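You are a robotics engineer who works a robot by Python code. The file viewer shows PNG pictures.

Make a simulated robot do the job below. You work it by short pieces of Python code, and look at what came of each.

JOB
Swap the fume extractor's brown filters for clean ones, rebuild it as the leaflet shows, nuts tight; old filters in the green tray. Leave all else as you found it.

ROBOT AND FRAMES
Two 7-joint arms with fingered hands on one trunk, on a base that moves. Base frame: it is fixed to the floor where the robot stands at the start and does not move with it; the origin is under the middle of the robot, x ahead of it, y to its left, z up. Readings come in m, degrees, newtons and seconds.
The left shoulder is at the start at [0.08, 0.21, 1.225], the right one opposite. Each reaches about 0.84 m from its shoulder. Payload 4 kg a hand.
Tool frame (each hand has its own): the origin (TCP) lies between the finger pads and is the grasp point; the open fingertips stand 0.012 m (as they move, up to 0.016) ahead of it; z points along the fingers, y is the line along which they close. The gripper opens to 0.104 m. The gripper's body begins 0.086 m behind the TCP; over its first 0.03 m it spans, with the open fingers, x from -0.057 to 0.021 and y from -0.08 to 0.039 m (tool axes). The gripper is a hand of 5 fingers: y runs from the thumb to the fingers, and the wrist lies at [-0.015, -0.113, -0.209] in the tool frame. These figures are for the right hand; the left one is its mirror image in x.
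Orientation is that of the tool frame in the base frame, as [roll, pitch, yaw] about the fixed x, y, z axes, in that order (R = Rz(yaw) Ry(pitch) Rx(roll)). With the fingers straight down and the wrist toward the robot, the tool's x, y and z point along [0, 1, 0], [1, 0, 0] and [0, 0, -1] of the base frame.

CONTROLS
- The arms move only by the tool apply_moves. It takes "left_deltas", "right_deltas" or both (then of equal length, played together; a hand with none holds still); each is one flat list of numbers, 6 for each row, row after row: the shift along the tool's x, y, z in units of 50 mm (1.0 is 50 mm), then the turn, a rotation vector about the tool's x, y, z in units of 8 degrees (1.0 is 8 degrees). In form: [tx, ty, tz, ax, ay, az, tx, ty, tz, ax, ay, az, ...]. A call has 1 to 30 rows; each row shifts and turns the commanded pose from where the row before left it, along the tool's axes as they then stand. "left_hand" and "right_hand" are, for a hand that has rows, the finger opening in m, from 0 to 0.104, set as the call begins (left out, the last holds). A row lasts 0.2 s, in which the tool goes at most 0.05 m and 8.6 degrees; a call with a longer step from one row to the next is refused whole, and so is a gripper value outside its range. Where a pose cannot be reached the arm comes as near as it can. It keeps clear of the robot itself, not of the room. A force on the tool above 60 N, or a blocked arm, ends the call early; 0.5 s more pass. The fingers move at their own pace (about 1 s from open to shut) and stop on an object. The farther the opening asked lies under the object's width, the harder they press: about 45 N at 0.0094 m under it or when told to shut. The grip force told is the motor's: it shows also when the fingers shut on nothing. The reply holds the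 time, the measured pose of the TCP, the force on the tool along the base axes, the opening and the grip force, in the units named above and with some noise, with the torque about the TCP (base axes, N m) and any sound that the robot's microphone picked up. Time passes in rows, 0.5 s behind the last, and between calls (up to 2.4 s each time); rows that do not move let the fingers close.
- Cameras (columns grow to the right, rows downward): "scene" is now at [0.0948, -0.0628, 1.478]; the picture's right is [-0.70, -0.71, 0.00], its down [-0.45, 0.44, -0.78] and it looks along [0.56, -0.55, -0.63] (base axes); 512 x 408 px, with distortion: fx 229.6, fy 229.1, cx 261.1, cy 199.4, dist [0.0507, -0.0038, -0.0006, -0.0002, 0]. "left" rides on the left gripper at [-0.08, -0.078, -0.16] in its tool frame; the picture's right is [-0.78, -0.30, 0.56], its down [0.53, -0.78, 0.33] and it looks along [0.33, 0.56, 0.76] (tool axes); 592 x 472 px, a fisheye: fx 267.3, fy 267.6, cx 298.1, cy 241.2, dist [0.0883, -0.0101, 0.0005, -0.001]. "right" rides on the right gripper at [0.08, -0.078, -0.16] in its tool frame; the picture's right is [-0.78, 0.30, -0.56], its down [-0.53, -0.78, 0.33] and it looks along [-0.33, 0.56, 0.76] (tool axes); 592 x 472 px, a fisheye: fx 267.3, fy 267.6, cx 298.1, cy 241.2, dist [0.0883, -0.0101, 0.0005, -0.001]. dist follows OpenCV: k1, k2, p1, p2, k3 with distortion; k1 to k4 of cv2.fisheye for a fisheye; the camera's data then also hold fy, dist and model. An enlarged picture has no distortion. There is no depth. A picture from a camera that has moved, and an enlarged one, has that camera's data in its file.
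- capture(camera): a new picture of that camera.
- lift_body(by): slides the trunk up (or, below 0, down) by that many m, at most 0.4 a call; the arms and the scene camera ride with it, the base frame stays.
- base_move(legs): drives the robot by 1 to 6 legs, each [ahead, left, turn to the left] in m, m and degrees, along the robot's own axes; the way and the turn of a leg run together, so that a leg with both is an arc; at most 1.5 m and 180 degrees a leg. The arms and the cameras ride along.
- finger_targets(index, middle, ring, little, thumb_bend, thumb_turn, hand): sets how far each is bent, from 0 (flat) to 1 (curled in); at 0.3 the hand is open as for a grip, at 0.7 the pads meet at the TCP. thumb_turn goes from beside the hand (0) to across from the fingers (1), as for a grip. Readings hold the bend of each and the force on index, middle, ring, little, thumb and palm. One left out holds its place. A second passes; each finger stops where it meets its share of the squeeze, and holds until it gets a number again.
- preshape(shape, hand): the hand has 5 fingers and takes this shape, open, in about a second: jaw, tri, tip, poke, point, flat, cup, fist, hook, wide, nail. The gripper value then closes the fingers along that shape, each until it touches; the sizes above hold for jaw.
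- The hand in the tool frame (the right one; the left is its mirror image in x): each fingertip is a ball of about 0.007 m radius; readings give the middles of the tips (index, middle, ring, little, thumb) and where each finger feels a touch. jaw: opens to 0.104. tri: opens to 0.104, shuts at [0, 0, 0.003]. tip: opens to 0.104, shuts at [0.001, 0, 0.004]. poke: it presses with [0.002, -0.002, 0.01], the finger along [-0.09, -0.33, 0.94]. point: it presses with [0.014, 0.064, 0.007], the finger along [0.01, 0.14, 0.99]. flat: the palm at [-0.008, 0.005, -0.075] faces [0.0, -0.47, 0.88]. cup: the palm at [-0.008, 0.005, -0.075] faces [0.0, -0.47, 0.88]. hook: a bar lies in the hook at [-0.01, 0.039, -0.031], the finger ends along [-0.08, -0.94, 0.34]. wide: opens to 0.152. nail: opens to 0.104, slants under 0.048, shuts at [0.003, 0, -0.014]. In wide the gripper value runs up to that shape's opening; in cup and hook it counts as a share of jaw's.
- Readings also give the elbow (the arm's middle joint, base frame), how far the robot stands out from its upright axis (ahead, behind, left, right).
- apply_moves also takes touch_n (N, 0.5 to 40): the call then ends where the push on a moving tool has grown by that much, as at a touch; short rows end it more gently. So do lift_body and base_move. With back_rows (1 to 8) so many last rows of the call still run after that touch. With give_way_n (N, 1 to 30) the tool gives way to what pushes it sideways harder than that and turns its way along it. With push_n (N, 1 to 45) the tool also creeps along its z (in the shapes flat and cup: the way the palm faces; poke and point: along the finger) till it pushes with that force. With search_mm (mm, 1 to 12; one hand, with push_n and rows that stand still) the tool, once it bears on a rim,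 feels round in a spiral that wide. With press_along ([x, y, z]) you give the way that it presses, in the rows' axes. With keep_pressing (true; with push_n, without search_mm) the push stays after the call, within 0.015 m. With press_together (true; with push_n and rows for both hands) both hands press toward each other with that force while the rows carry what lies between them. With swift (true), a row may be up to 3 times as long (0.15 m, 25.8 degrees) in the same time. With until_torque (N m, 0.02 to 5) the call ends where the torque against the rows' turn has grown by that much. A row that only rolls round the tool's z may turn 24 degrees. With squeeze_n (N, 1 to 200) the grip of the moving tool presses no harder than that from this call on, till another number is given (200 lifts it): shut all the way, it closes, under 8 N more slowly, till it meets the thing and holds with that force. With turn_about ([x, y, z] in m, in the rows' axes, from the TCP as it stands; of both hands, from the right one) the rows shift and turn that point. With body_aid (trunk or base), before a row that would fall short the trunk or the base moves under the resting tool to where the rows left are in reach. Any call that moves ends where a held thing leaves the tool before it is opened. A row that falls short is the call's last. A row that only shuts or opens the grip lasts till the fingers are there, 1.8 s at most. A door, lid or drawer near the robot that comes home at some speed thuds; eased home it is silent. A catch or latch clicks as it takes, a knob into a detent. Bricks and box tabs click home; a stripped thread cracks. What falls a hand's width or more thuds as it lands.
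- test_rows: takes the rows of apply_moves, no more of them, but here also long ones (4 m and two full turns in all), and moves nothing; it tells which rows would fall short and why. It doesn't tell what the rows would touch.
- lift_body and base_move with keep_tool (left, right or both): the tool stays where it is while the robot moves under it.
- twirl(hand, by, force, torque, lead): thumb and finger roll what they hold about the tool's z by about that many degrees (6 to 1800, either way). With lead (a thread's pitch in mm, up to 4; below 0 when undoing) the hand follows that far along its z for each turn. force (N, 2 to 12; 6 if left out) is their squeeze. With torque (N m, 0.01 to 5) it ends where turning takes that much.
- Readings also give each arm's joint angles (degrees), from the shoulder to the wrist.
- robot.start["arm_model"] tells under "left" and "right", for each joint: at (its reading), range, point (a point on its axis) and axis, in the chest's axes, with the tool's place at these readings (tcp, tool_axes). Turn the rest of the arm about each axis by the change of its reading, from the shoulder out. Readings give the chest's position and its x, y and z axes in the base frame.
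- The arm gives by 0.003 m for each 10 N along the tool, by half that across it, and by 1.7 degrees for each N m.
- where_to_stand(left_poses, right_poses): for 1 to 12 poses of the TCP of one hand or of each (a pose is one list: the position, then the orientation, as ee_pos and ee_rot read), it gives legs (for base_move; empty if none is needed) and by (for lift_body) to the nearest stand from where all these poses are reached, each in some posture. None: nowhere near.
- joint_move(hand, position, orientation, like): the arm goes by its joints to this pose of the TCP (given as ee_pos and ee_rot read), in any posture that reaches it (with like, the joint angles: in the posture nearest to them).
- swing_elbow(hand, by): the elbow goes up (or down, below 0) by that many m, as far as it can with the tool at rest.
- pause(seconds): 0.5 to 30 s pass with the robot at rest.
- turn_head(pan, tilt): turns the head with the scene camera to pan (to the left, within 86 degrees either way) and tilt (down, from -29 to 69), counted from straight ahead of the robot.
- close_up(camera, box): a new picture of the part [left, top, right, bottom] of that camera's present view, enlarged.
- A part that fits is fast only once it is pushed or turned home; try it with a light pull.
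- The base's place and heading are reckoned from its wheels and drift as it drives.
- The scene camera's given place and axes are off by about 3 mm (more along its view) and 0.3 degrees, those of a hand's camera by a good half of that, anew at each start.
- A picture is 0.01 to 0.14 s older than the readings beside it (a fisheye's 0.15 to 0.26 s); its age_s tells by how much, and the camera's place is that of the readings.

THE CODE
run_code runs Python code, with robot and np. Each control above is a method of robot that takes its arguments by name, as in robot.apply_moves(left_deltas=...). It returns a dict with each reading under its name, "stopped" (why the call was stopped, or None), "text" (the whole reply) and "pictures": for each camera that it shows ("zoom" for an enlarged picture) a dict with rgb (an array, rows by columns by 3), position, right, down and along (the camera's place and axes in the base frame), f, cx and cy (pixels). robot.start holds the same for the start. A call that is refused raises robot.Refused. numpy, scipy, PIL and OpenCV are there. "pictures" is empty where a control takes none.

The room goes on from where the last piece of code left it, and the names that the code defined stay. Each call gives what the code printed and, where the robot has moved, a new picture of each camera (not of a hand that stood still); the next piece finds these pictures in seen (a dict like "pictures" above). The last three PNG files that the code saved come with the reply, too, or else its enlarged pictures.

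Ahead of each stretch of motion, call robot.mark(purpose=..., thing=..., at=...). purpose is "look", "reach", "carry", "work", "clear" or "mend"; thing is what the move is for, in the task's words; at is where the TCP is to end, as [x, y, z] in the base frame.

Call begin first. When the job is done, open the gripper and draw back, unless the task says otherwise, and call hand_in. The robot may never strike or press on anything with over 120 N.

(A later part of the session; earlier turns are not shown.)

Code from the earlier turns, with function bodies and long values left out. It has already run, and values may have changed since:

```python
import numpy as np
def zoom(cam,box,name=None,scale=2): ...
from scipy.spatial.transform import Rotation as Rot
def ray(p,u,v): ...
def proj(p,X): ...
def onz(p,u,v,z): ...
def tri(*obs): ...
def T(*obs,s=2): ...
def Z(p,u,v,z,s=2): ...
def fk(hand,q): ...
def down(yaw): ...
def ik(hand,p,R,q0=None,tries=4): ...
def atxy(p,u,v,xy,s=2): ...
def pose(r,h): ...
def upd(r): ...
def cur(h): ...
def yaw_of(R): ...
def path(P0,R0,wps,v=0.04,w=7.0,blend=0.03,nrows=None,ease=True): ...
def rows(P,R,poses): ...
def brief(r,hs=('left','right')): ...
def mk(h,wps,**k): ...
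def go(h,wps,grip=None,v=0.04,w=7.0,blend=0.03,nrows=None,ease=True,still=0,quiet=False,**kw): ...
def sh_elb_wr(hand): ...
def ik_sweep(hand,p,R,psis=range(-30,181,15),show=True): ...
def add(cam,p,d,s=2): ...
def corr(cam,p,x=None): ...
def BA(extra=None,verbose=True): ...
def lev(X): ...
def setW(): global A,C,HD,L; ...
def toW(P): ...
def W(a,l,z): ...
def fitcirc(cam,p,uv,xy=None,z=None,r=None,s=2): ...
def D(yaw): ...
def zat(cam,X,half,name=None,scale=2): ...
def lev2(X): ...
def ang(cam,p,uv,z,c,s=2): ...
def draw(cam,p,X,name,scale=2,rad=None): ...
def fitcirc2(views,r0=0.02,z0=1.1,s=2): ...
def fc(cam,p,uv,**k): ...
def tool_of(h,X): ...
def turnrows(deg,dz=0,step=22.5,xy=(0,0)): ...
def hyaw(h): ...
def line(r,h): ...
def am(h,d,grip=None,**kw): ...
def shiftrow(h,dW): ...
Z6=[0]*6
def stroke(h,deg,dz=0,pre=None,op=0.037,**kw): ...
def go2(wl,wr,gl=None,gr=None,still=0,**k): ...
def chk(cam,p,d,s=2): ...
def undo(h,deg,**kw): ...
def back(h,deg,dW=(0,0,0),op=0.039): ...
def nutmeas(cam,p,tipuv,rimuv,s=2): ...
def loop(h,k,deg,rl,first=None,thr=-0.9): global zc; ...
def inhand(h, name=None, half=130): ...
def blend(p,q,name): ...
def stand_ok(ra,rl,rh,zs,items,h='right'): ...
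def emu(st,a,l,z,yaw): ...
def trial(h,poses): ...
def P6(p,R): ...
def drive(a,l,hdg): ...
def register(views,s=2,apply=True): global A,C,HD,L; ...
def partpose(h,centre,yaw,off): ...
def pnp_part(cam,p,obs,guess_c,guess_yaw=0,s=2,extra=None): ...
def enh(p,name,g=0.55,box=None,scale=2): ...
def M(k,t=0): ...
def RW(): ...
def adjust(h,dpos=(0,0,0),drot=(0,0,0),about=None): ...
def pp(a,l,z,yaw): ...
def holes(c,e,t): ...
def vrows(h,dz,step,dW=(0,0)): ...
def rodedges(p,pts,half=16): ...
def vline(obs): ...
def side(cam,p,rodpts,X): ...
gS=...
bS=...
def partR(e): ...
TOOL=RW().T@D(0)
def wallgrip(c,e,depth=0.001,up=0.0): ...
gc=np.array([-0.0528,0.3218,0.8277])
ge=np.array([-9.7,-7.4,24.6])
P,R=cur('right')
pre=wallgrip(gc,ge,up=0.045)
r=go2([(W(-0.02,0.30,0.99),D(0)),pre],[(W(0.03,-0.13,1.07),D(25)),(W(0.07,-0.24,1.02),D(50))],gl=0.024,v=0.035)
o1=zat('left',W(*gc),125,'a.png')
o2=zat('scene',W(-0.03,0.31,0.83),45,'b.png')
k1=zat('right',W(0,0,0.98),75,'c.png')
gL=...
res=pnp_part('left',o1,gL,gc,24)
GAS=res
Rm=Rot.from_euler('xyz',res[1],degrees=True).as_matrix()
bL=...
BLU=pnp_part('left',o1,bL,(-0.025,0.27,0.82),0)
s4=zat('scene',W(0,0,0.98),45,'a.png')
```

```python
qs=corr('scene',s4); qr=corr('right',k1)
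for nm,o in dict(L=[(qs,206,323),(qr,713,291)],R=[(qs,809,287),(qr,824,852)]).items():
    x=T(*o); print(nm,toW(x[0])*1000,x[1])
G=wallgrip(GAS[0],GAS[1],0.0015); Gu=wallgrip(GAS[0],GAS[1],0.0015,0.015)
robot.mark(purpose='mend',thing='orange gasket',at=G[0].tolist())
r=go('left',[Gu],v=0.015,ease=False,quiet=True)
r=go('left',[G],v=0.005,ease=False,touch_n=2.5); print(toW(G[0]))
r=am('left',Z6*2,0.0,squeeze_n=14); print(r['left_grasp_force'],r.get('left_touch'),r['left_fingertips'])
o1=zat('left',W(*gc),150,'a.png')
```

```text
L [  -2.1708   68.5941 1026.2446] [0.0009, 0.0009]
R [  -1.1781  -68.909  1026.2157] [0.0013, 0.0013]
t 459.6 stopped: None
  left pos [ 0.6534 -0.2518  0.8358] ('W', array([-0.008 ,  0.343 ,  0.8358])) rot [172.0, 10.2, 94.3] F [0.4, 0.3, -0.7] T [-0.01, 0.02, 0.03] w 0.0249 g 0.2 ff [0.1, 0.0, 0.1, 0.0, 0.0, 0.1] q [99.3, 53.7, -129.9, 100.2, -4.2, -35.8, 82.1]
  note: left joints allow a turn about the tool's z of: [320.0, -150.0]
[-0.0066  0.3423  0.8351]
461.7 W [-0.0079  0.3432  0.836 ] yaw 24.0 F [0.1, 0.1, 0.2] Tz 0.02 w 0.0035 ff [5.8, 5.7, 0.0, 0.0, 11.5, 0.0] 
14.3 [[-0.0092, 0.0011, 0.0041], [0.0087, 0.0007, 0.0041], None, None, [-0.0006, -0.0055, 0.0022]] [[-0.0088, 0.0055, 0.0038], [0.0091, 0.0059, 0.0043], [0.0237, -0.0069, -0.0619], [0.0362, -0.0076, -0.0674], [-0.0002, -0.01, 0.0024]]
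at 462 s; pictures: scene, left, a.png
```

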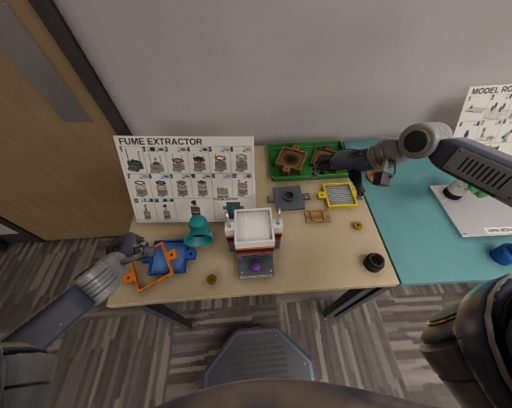

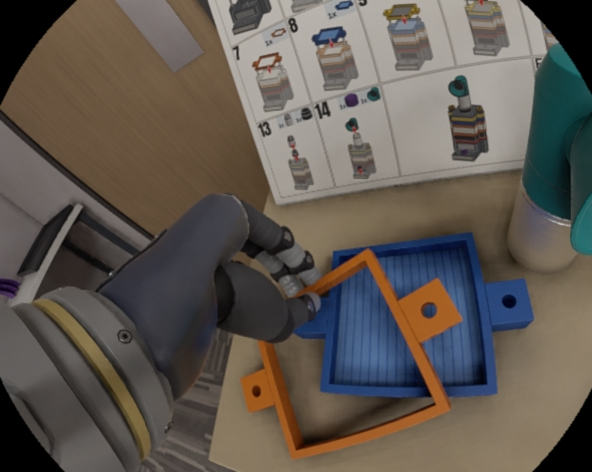

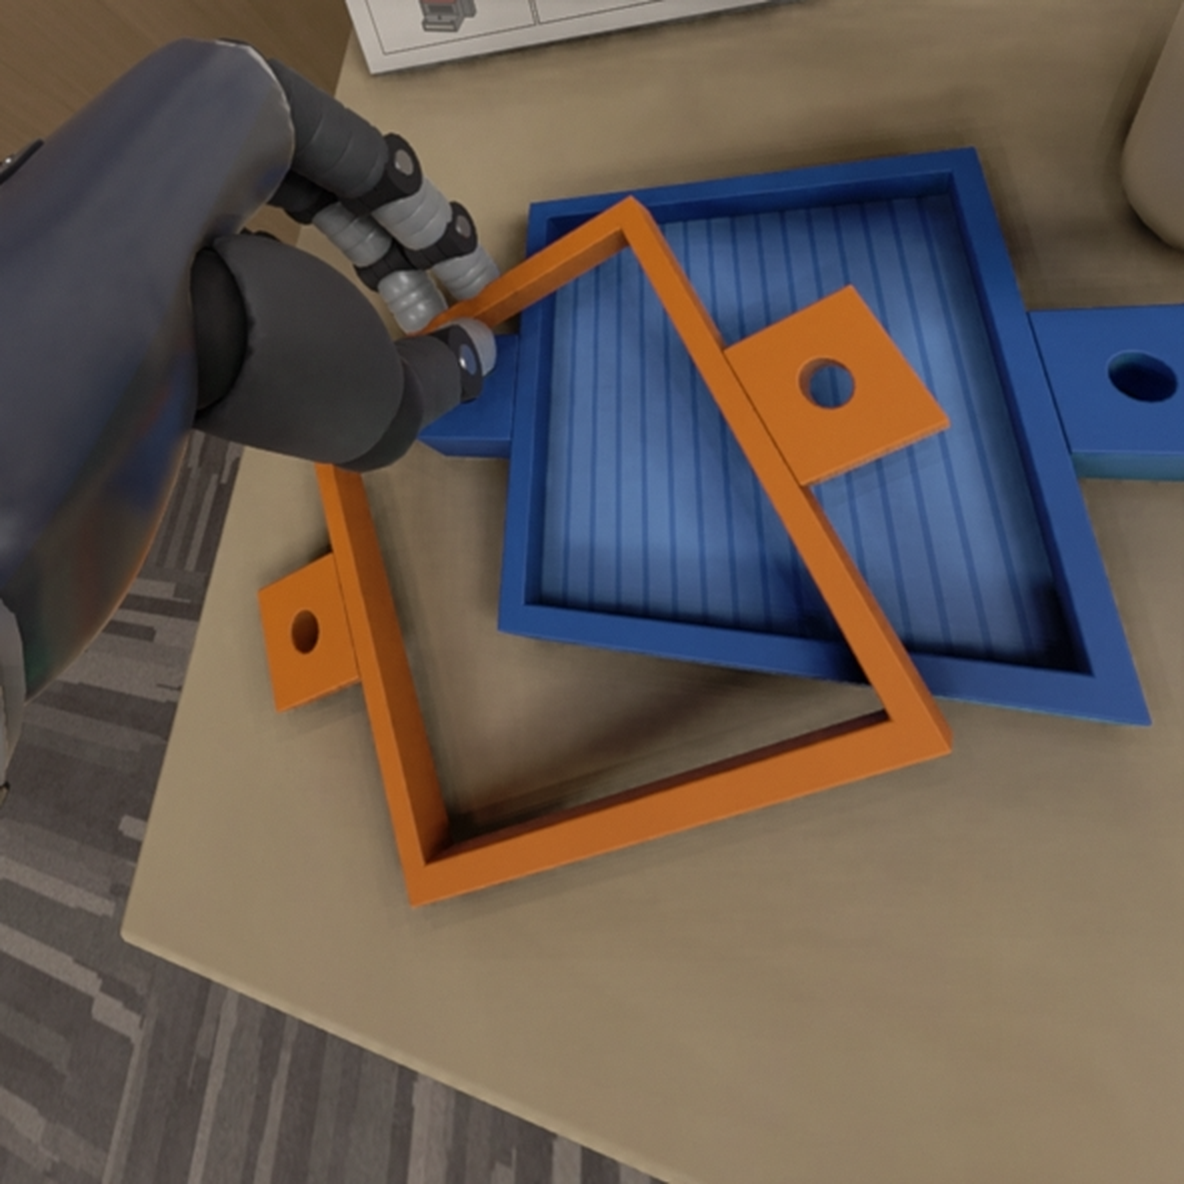

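```python
robot.mark(purpose='carry',thing='orange gasket',at=W(0.052,0,0.962).tolist())
P,R=cur('left')
r=go('left',[(P+[0,0,0.02],R),(P+[0,0,0.10],D(12))],v=0.02,w=5,blend=0.01); print(r['left_grasp_force'],r.get('left_touch'))
def inh2(h,name):
    return zoom(h,[220,225,480,472] if h=='left' else [112,225,372,472],name)
o1=inh2('left','a.png')
```

```text
t 464.0 stopped: None
  left pos [ 0.652  -0.2513  0.9357] ('W', array([-0.0094,  0.343 ,  0.9357])) rot [179.9, 0.2, 84.2] F [-0.5, 1.0, -0.2] T [-0.05, -0.05, 0.0] w 0.0035 g 13.6 ff [5.8, 5.7, 0.0, 0.1, 11.4, 0.0] q [83.4, 80.7, -121.2, 113.8, 28.4, -46.6, 71.3]
  note: left joints allow a turn about the tool's z of: [30.0, -120.0]
13.6 [[-0.0097, 0.001, 0.0038], [0.009, 0.0009, 0.0042], None, None, [-0.0004, -0.0049, 0.0021]]
at 464 s; pictures: scene, left, a.png
```

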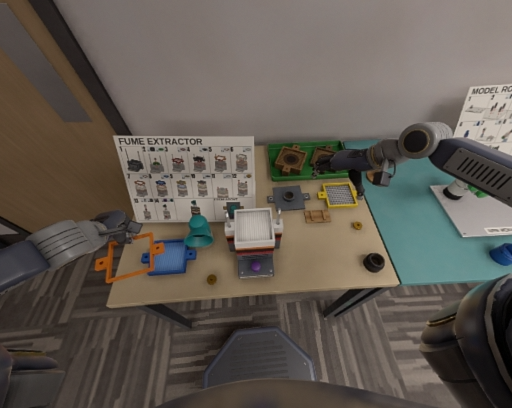

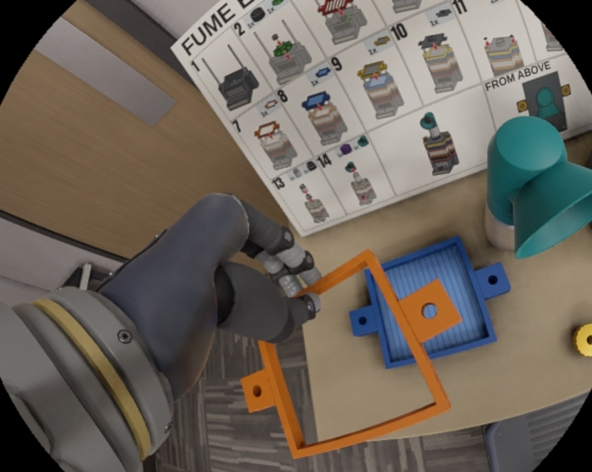

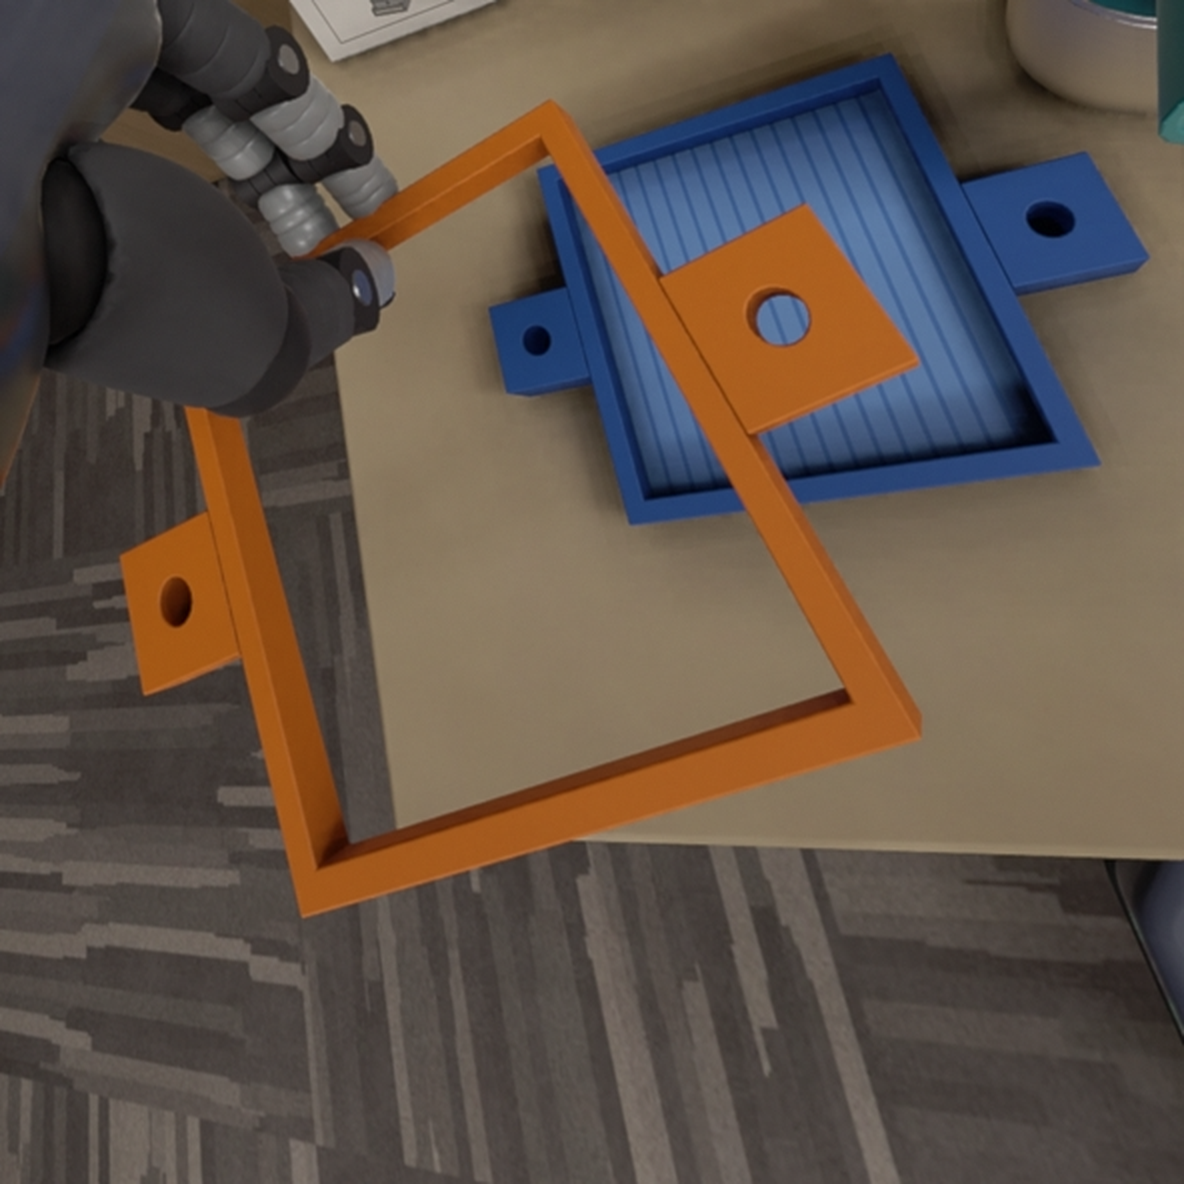

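```python
gL=[(M(k),uv) for k,uv in dict(hL=(176,601),hR=(778,317),FL=(303,918),FR=(921,738),BR=(549,98),eLF=(143,696),eLB=(119,556),iLF=(241,657),iLB=(208,513),eRF=(918,362),eRB=(805,203),iRF=(751,434),iRB=(661,276)).items()]
res=pnp_part('left',o1,gL,(-0.06,0.33,0.937),12); print(res)
def grab(h,c,e):
    P,R=cur(h); return (R.T@(W(*c)-P),R.T@partR(e))
def put(H,c,e):
    R=partR(e)@H[1].T; return (W(*c)-R@H[0],R)
HG=grab('left',res[0],res[1]); print(HG[0])
wp=[put(HG,(-0.035,0.26,1.045),(0,0,4)),put(HG,(-0.012,0.15,1.06),(0,0,0.4)),put(HG,(-0.001,0,1.058),(0,0,0.4)),put(HG,(-0.001,0,1.0445),(0,0,0.4))]
d=mk('left',wp,v=0.03,blend=0.02); t=robot.test_rows(left_deltas=d)['text']; print(len(d)//6,t[:200])
if 'every row' in t:
    r=go('left',wp,v=0.03,blend=0.02); print(r.get('left_touch'))
    o1=inh2('left','a.png'); k2=zat('right',W(0,0,1.03),75,'b.png'); s2=zat('scene',W(0,0,1.03),45,'c.png')
```

```text
(array([-0.0621,  0.3307,  0.9346]), array([ 0.2487, -1.5287, 13.2298]), array([0.3 , 0.18, 0.12, 0.39, 0.44, 0.36, 0.11, 0.29, 0.62, 0.32, 0.11,
       0.54, 0.92]))
[-0.0007 -0.0541  0.001 ]
16 every row is in reach
left fingertips at the last pose, as now bent (base frame): [[0.606, -0.607, 1.041], [0.612, -0.59, 1.041], [0.609, -0.571, 1.111], [0.612, -0.56, 1.116], [0.594, -0.593, 1.043]]
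t 468.3 stopped: None
  left pos [ 0.605  -0.5972  1.0435] ('W', array([ 0.0545, -0.0002,  1.0435])) rot [-178.5, 0.4, 71.0] F [0.6, 0.7, -0.1] T [0.0, -0.02, 0.0] w 0.0035 g 14.1 ff [6.3, 5.5, 0.1, 0.1, 12.0, 0.0] q [13.8, 91.2, -100.1, 99.9, 53.2, -78.0, 91.3]
  note: left joints allow a turn about the tool's z of: [210.0, -120.0]
[[-0.0095, 0.0012, 0.0031], [0.0092, 0.0017, 0.0039], None, None, [-0.0002, -0.0051, 0.0013]]
at 468 s; pictures: scene, left, a.png, b.png, c.png
```

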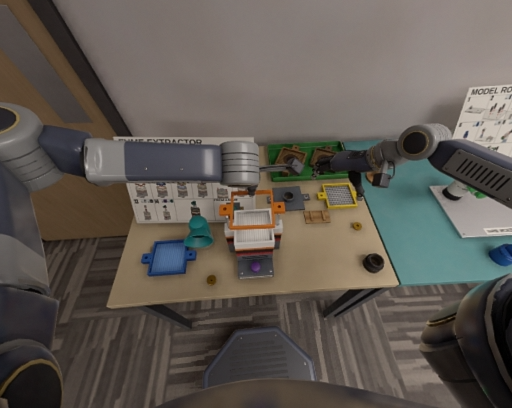

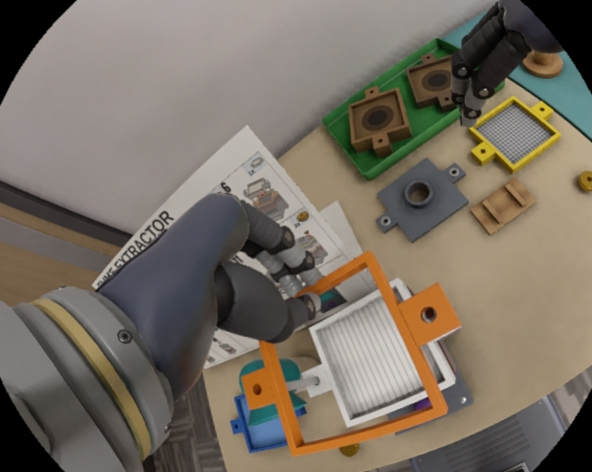

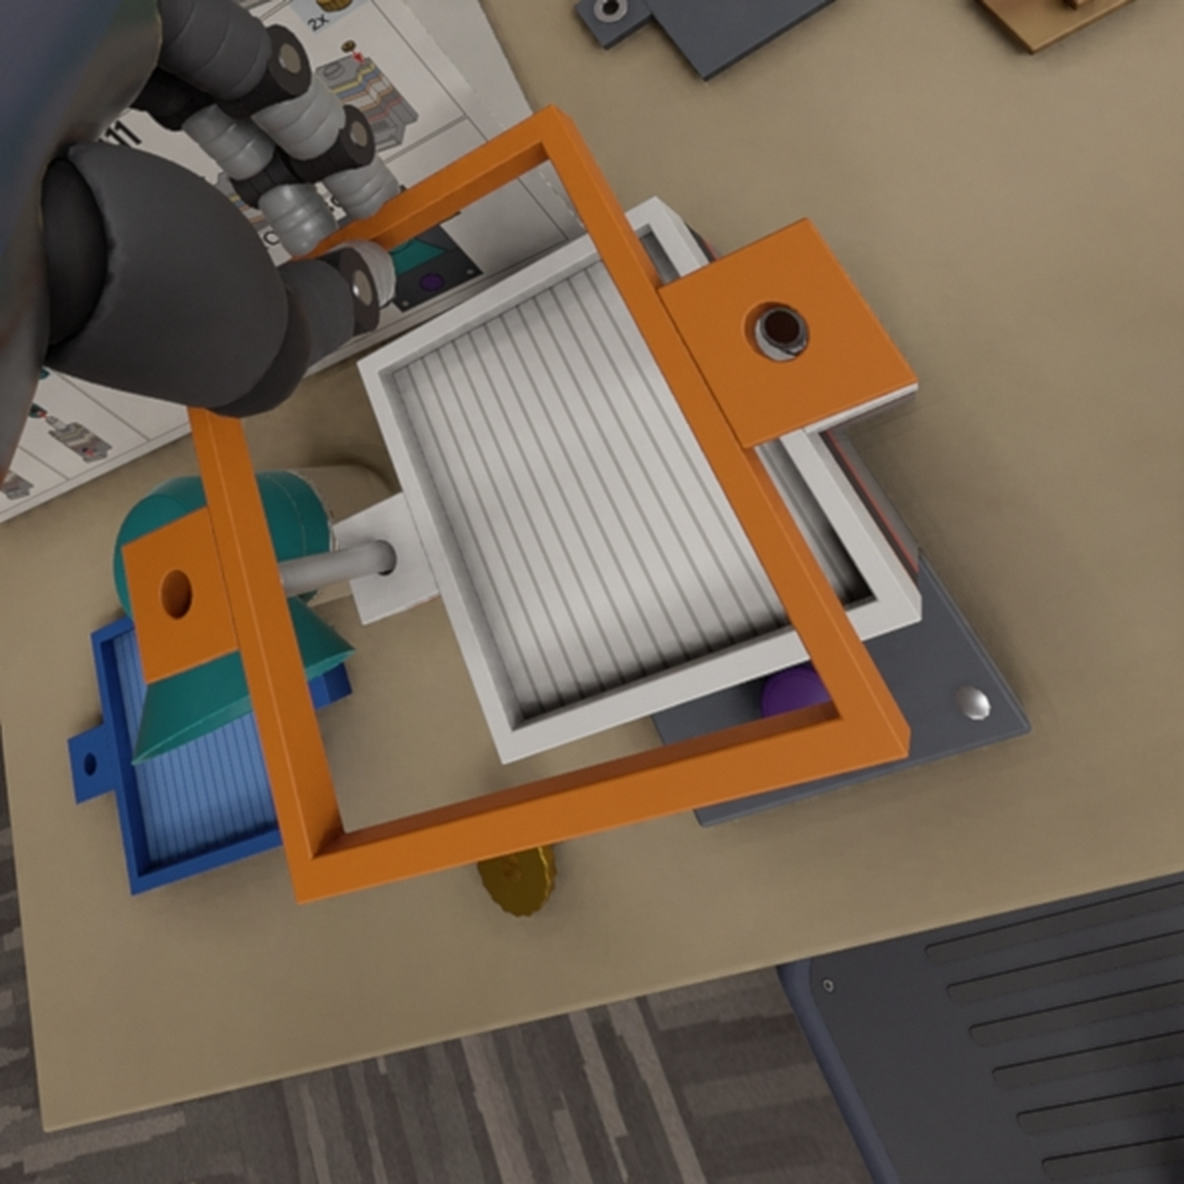

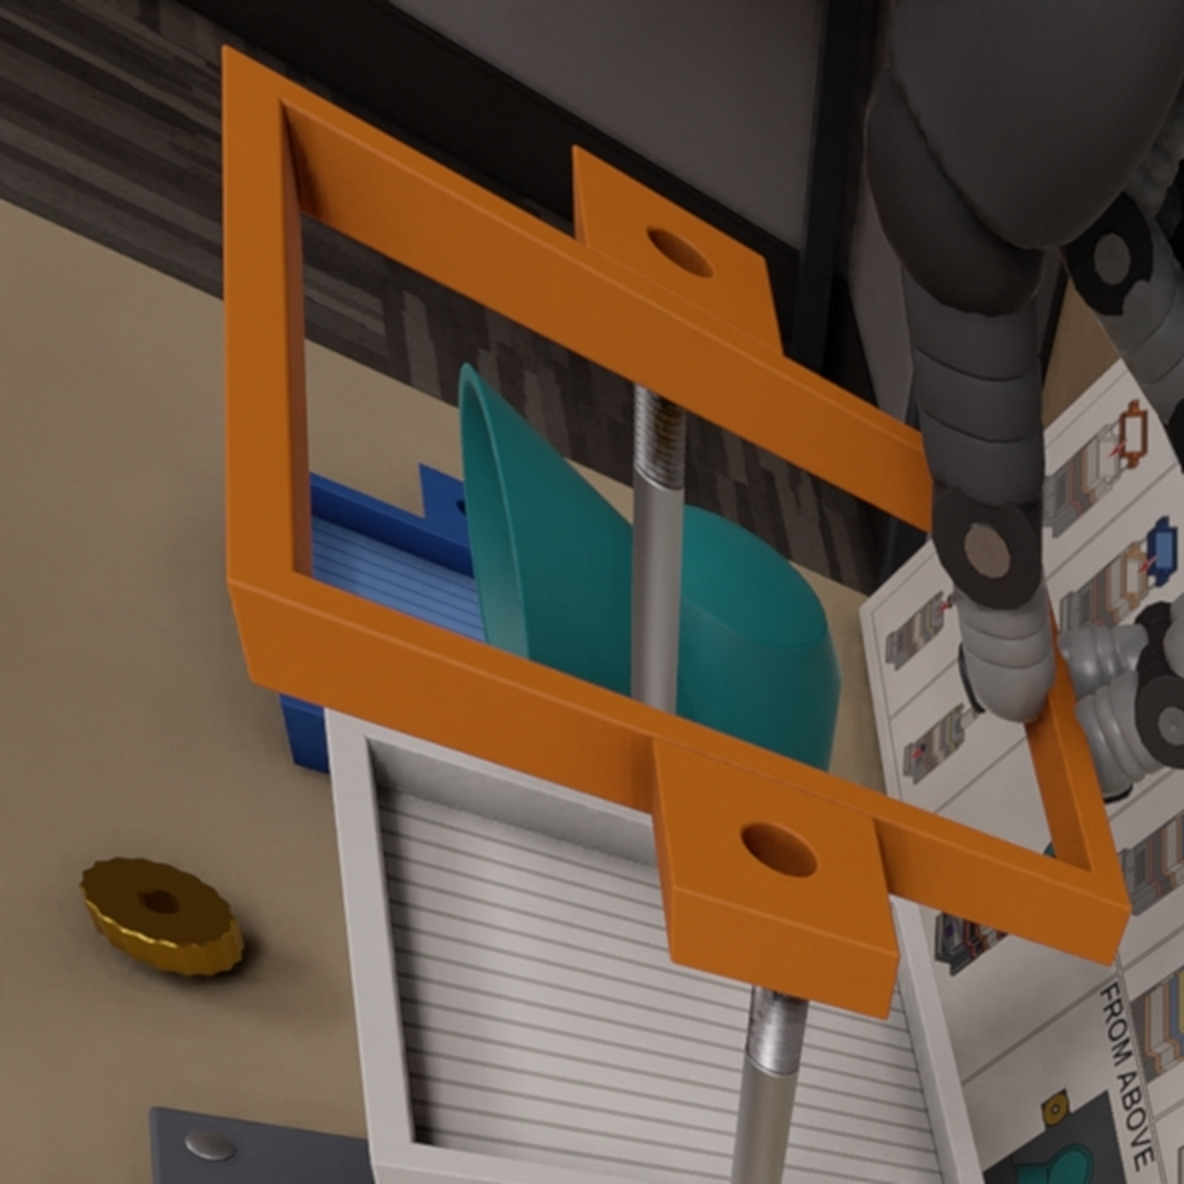

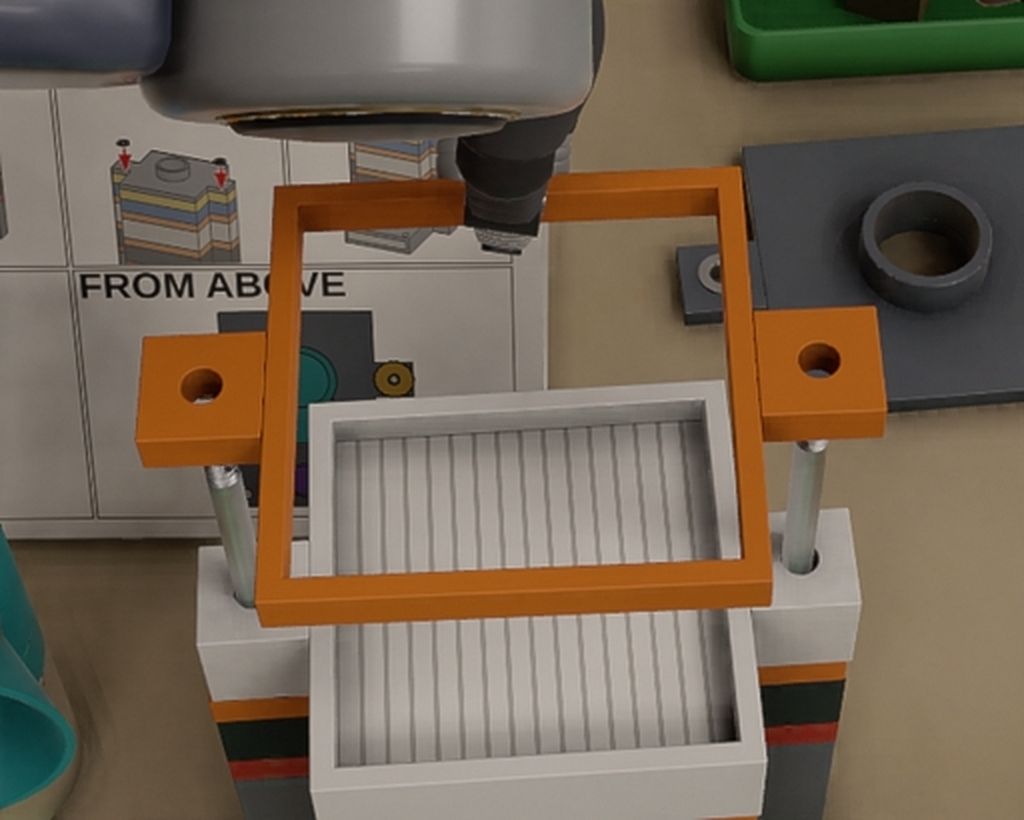

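```python
def ob(d): return [(M(k[:-1],T_) if k.endswith('_') else M(k),uv) for k,uv in d.items()]
def offsets(views,guess,t):
    """views: (cam,pic,points,{'hL':[2 rod pixels],...}); hole-to-rod offsets, each within one picture"""
    Aa={'hL':[],'hR':[]}
    for cam,p,pts,rods in views:
        c,e,res=pnp_part(cam,p,ob(pts),guess,0); print(cam,np.round(c*1000,1),np.round(e,2),'res',res.max())
        for k,rp in rods.items():
            X=W(*c)+partR(e)@np.array(M(k,t))
            if len(rp)==2:
                nW,dd=side(cam,p,rp,X); Aa[k].append((nW[:2],dd)); print('   ',k,np.round(nW[:2],2),round(dd,2))
            else:
                dd=(toW(Z(corr(cam,p),*rp[0],1.0265))-toW(X))[:2]*1000; print('   ',k,'tip',np.round(dd,2))
                Aa[k]+=[(np.array([1.,0]),dd[0]),(np.array([0,1.]),dd[1])]
    # unknowns: da, dl, yaw
    Am=[];b=[]
    for k,s in (('hL',1),('hR',-1)):
        for nn,dd in Aa[k]: Am.append([nn[0],nn[1],-nn[0]*s*68.9*np.pi/180]); b.append(dd)
    x=np.linalg.lstsq(np.array(Am),np.array(b),rcond=None)[0]; print('move a,l (mm), yaw',np.round(x,2),'res',np.round(np.array(Am)@x-b,2)); return x
T_=0.012
x=offsets([('left',o1,dict(hL=(176,594),hR=(777,330),FL=(300,903),FR=(907,757),BR=(553,104),eLF=(146,683),eLB=(122,547),iLF=(239,649),iLB=(207,507),eRF=(917,382),eRB=(807,217),iRF=(745,448),iRB=(659,288)),dict(hL=[(285,580),(380,557)],hR=[(781,326)])),
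('right',k2,dict(FL=(224,45),FR=(229,581),FR_=(251,681),BR=(1128,909),BR_=(1113,964),hL=(680,252),hR=(779,850),eLF=(573,145),eLB=(763,256),eRF=(676,888),eRB=(896,953),iRF=(654,741),iRB=(873,817),eRF_=(672,960),eRB_=(887,1018)),dict(hL=[(660,420),(654,700)],hR=[(778,1020),(759,1180)])),
('scene',s2,dict(hL=(202,384),hR=(819,360),FL=(257,599),FR=(772,581),BL=(275,187),BR=(740,167),eLF=(136,440),eLB=(143,338),eRF=(886,412),eRB=(875,306)),dict(hL=[(224,480),(243,590)],hR=[(811,452),(799,560)]))],(0,0,1.044),0.012)
```

```text
left [  -1.2    0.1 1045.8] [-0.87 -0.98 -1.38] res 0.67
    hL [-0.99  0.14] 2.53
    hR tip [2.69 0.41]
right [  -0.9    1.8 1042.8] [-1.14 -1.12 -1.45] res 0.89
    hL [-0.99  0.12] 2.45
    hR [-0.98  0.21] -2.13
scene [   0.5    0.8 1042.9] [-1.1   0.02 -1.45] res 0.73
    hL [-0.17  0.99] -0.61
    hR [0.2  0.98] -0.37
move a,l (mm), yaw [-0.08 -0.46  2.03] res [-0.1   0.    0.57 -0.34 -0.87 -0.27  0.38]
at 468 s; pictures: none, as the robot has not moved
```

```python
P1,R1=adjust('left',(-0.0001,-0.0004,-0.002),(1.0,0.9,2.0),about=(-0.001,0,1.032))
print(toW(P1))
r=am('left',mk('left',[(P1,R1)],v=0.003,w=1.5,ease=False))
o1=inh2('left','a.png'); k2=zat('right',W(0,0,1.03),75,'b.png')
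```

```text
[0.0545 0.0012 1.0406]
469.0 W [0.0533 0.0006 1.0425] yaw 1.1 F [0.1, 0.9, -0.1] Tz 0.0 w 0.0035 ff [6.3, 5.6, 0.0, 0.0, 12.0, 0.1]
at 469 s; pictures: scene, a.png, b.png
```

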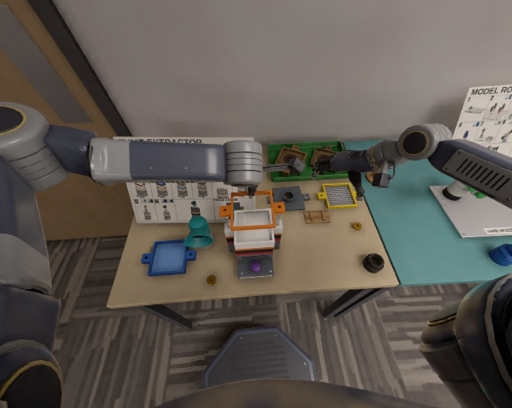

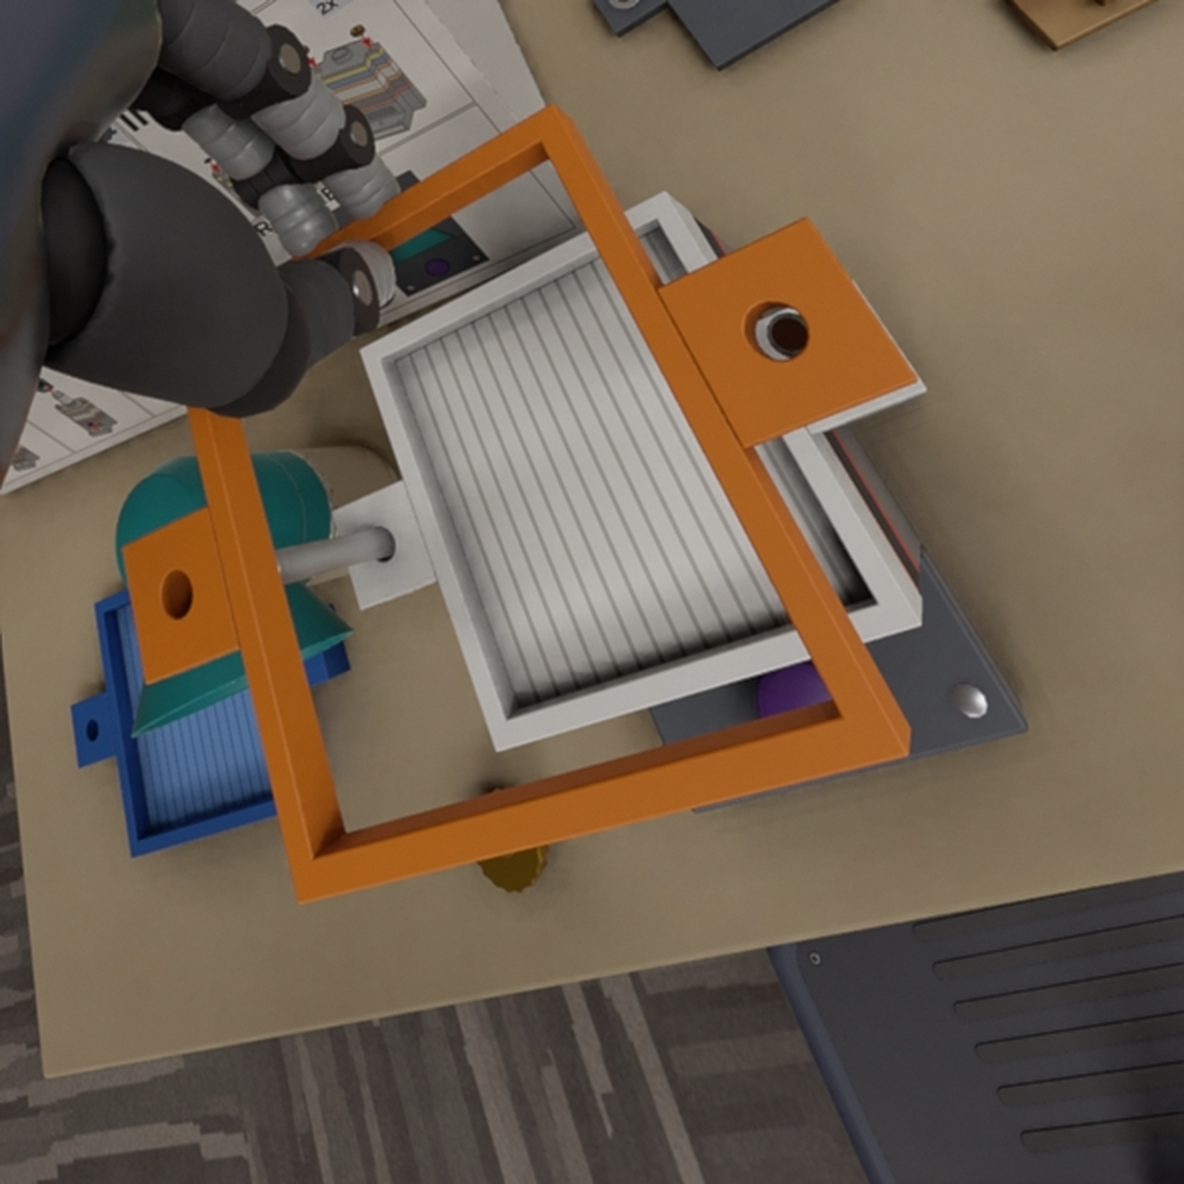

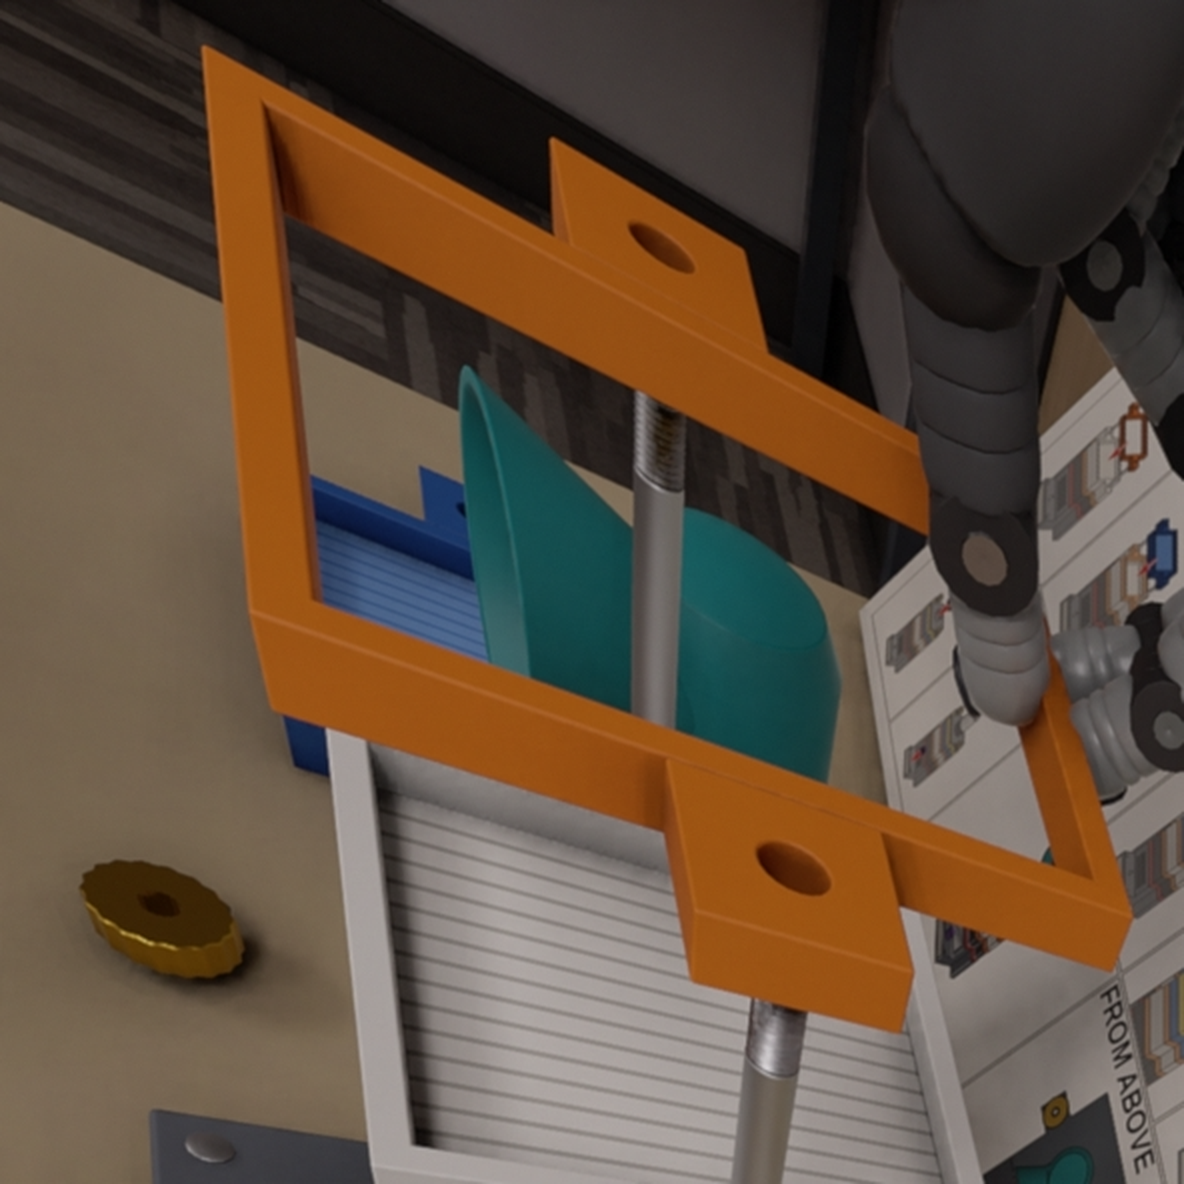

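```python
gLp=dict(hL=(177,594),hR=(777,330),FL=(300,903),FR=(907,757),BR=(553,104),eLF=(146,683),eLB=(122,547),iLF=(239,649),iLB=(207,507),eRF=(917,382),eRB=(807,217),iRF=(745,448),iRB=(659,288))
x=offsets([('left',o1,gLp,dict(hL=[(283,567),(380,544)],hR=[(790,333)])),
('right',k2,dict(FL=(203,46),FR=(251,612),FR_=(272,708),BR=(1130,914),BR_=(1114,970),hL=(661,247),hR=(793,868),eLF=(551,137),eLB=(744,249),eRF=(695,913),eRB=(912,971),iRF=(666,759),iRB=(882,833),eRF_=(691,978),eRB_=(900,1032)),dict(hL=[(660,420),(654,700)],hR=[(778,1020),(759,1180)]))],(0,0,1.044),0.012)
if abs(x[0])+1.2*abs(x[2])<1.4 and abs(x[1])<1.4:
    r=am('left',vrows('left',-0.016,0.002,(x[0]/1000,x[1]/1000)),touch_n=1.5); print(r['left_ft_torque'])
    o1=inh2('left','a.png'); k2=zat('right',W(0,0,1.03),75,'b.png')
```

```text
left [  -0.8   -1.8 1043.3] [ 0.03 -0.1   0.49] res 0.67
    hL [-0.99  0.12] -0.2
    hR tip [ 0.56 -0.35]
right [  -1.1    1.9 1041.6] [-0.58 -0.75  0.42] res 0.76
    hL [-0.99  0.12] -0.17
    hR [-0.98  0.21] -0.3
move a,l (mm), yaw [ 0.28 -0.32  0.11] res [ 0.01 -0.01 -0.16  0.03 -0.16]
471.0 W [0.0535 0.0003 1.0261] yaw 1.1 F [-0.7, -0.4, -0.6] Tz 0.01 w 0.0023 ff [6.2, 5.2, 0.1, 0.0, 12.4, 0.0] 
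[0.0, -0.02, 0.01]
at 471 s; pictures: scene, left, a.png, b.png
```

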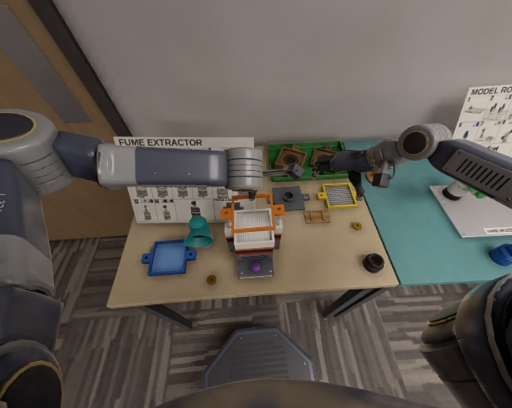

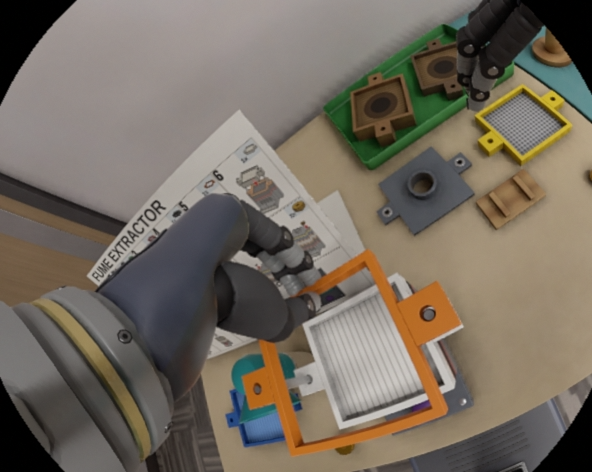

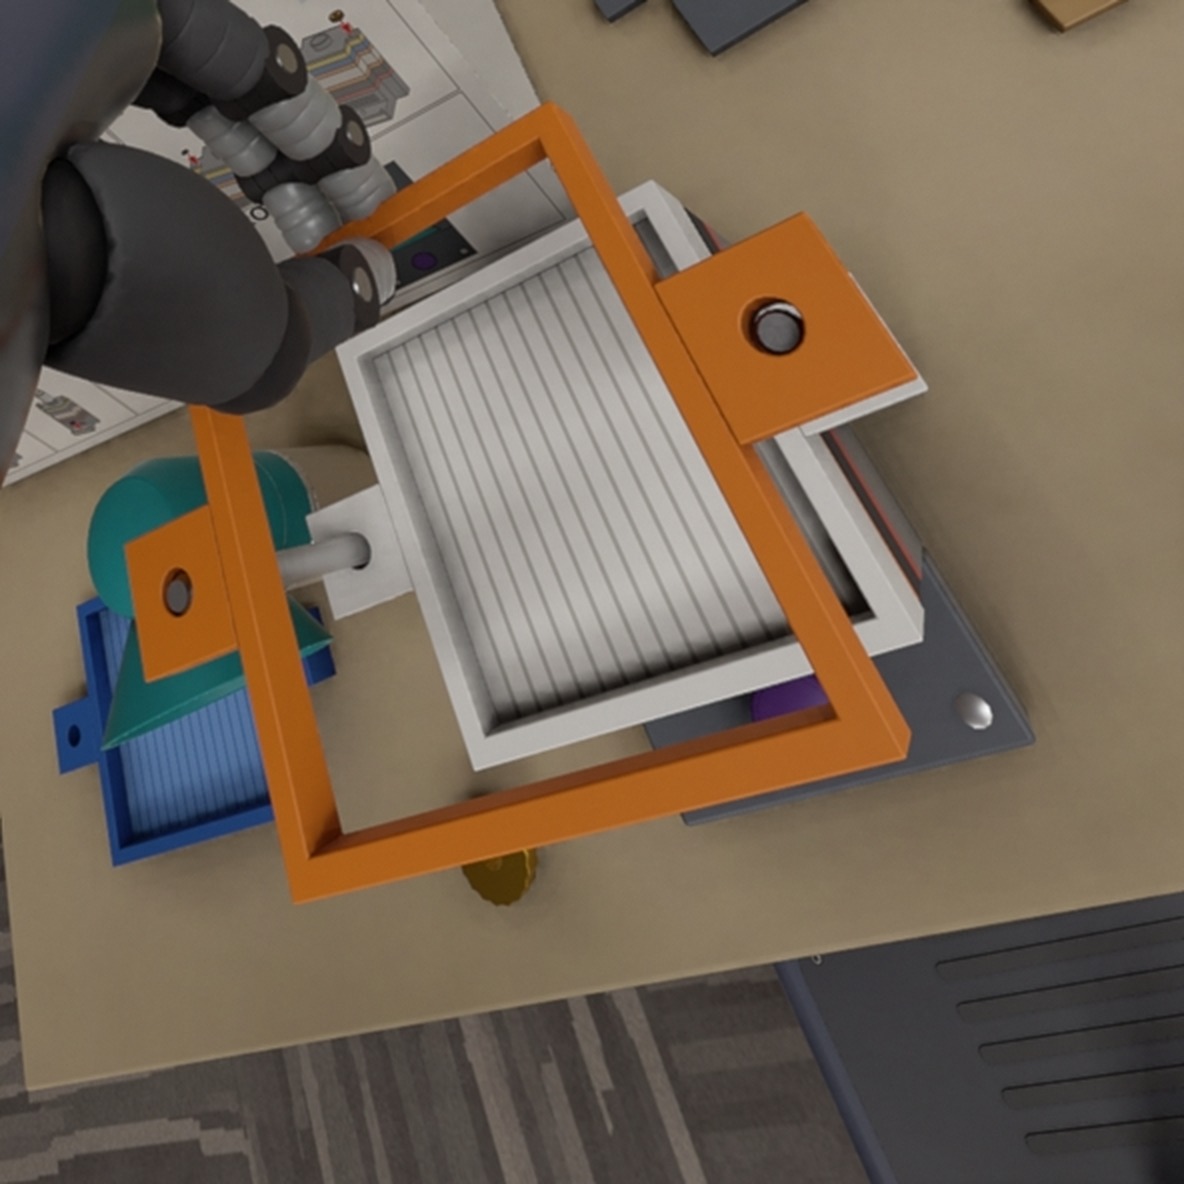

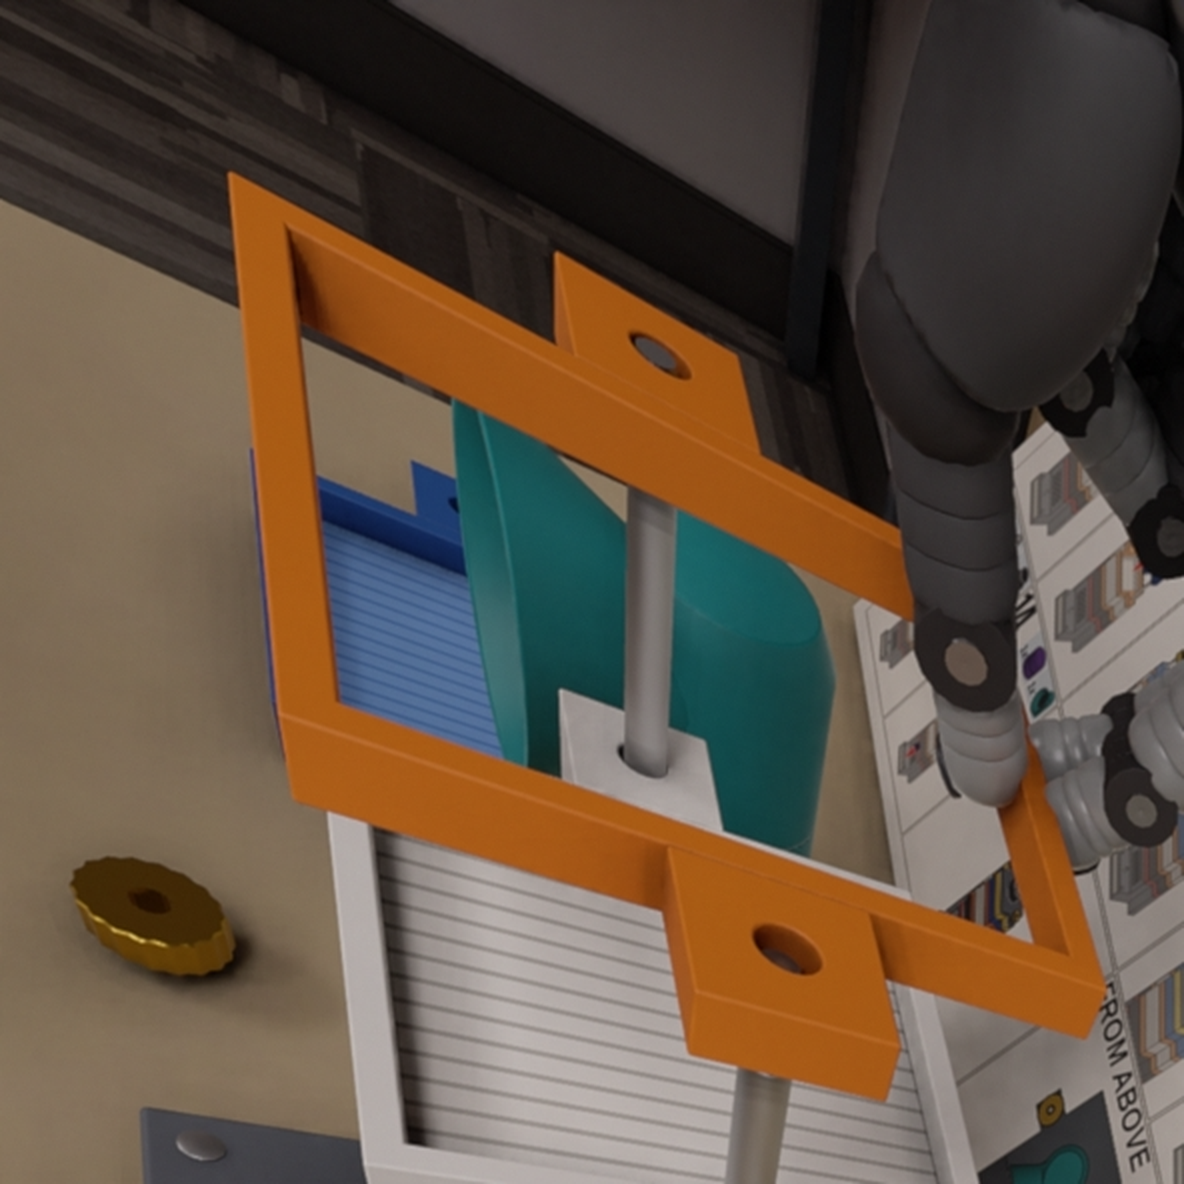

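```python
r=am('left',vrows('left',-0.072,0.005),touch_n=2.5); print(r['left_ft_torque'])
k2=zat('right',W(0,0,0.97),75,'b.png')
Xt=Z(qr,371,400,0.8195); o,d=ray(qr,(381+.5)/2-.5,(431+.5)/2-.5)
tt=((Xt[:2]-o[:2])@d[:2])/(d[:2]@d[:2]); print('blue inner corner',toW(Xt),'floor z',(o+tt*d)[2])
Xt=Z(qr,446,643,0.951); o,d=ray(qr,(455+.5)/2-.5,(688+.5)/2-.5)
tt=((Xt[:2]-o[:2])@d[:2])/(d[:2]@d[:2]); print('white inner corner',toW(Xt),'floor z',(o+tt*d)[2])
b1=zat('scene',W(-0.022,0.275,0.82),30,'a.png')
```

```text
473.4 W [0.0547 0.0016 0.9882] yaw 1.1 F [0.3, -0.4, -0.6] Tz -0.03 w 0.0019 ff [5.7, 6.2, 0.1, 0.0, 12.2, 0.1] ["stopped in row 9 (left hand): the force on the tool changed by as much as was asked; the commanded pose now lies on the row's line, as far along as the tool got"]
[0.03, -0.02, -0.03]
blue inner corner [-0.0708  0.3226  0.8195] floor z 0.8103591397845573
white inner corner [-0.0514  0.0469  0.951 ] floor z 0.9408684018609047
at 473 s; pictures: scene, left, b.png, a.png
```

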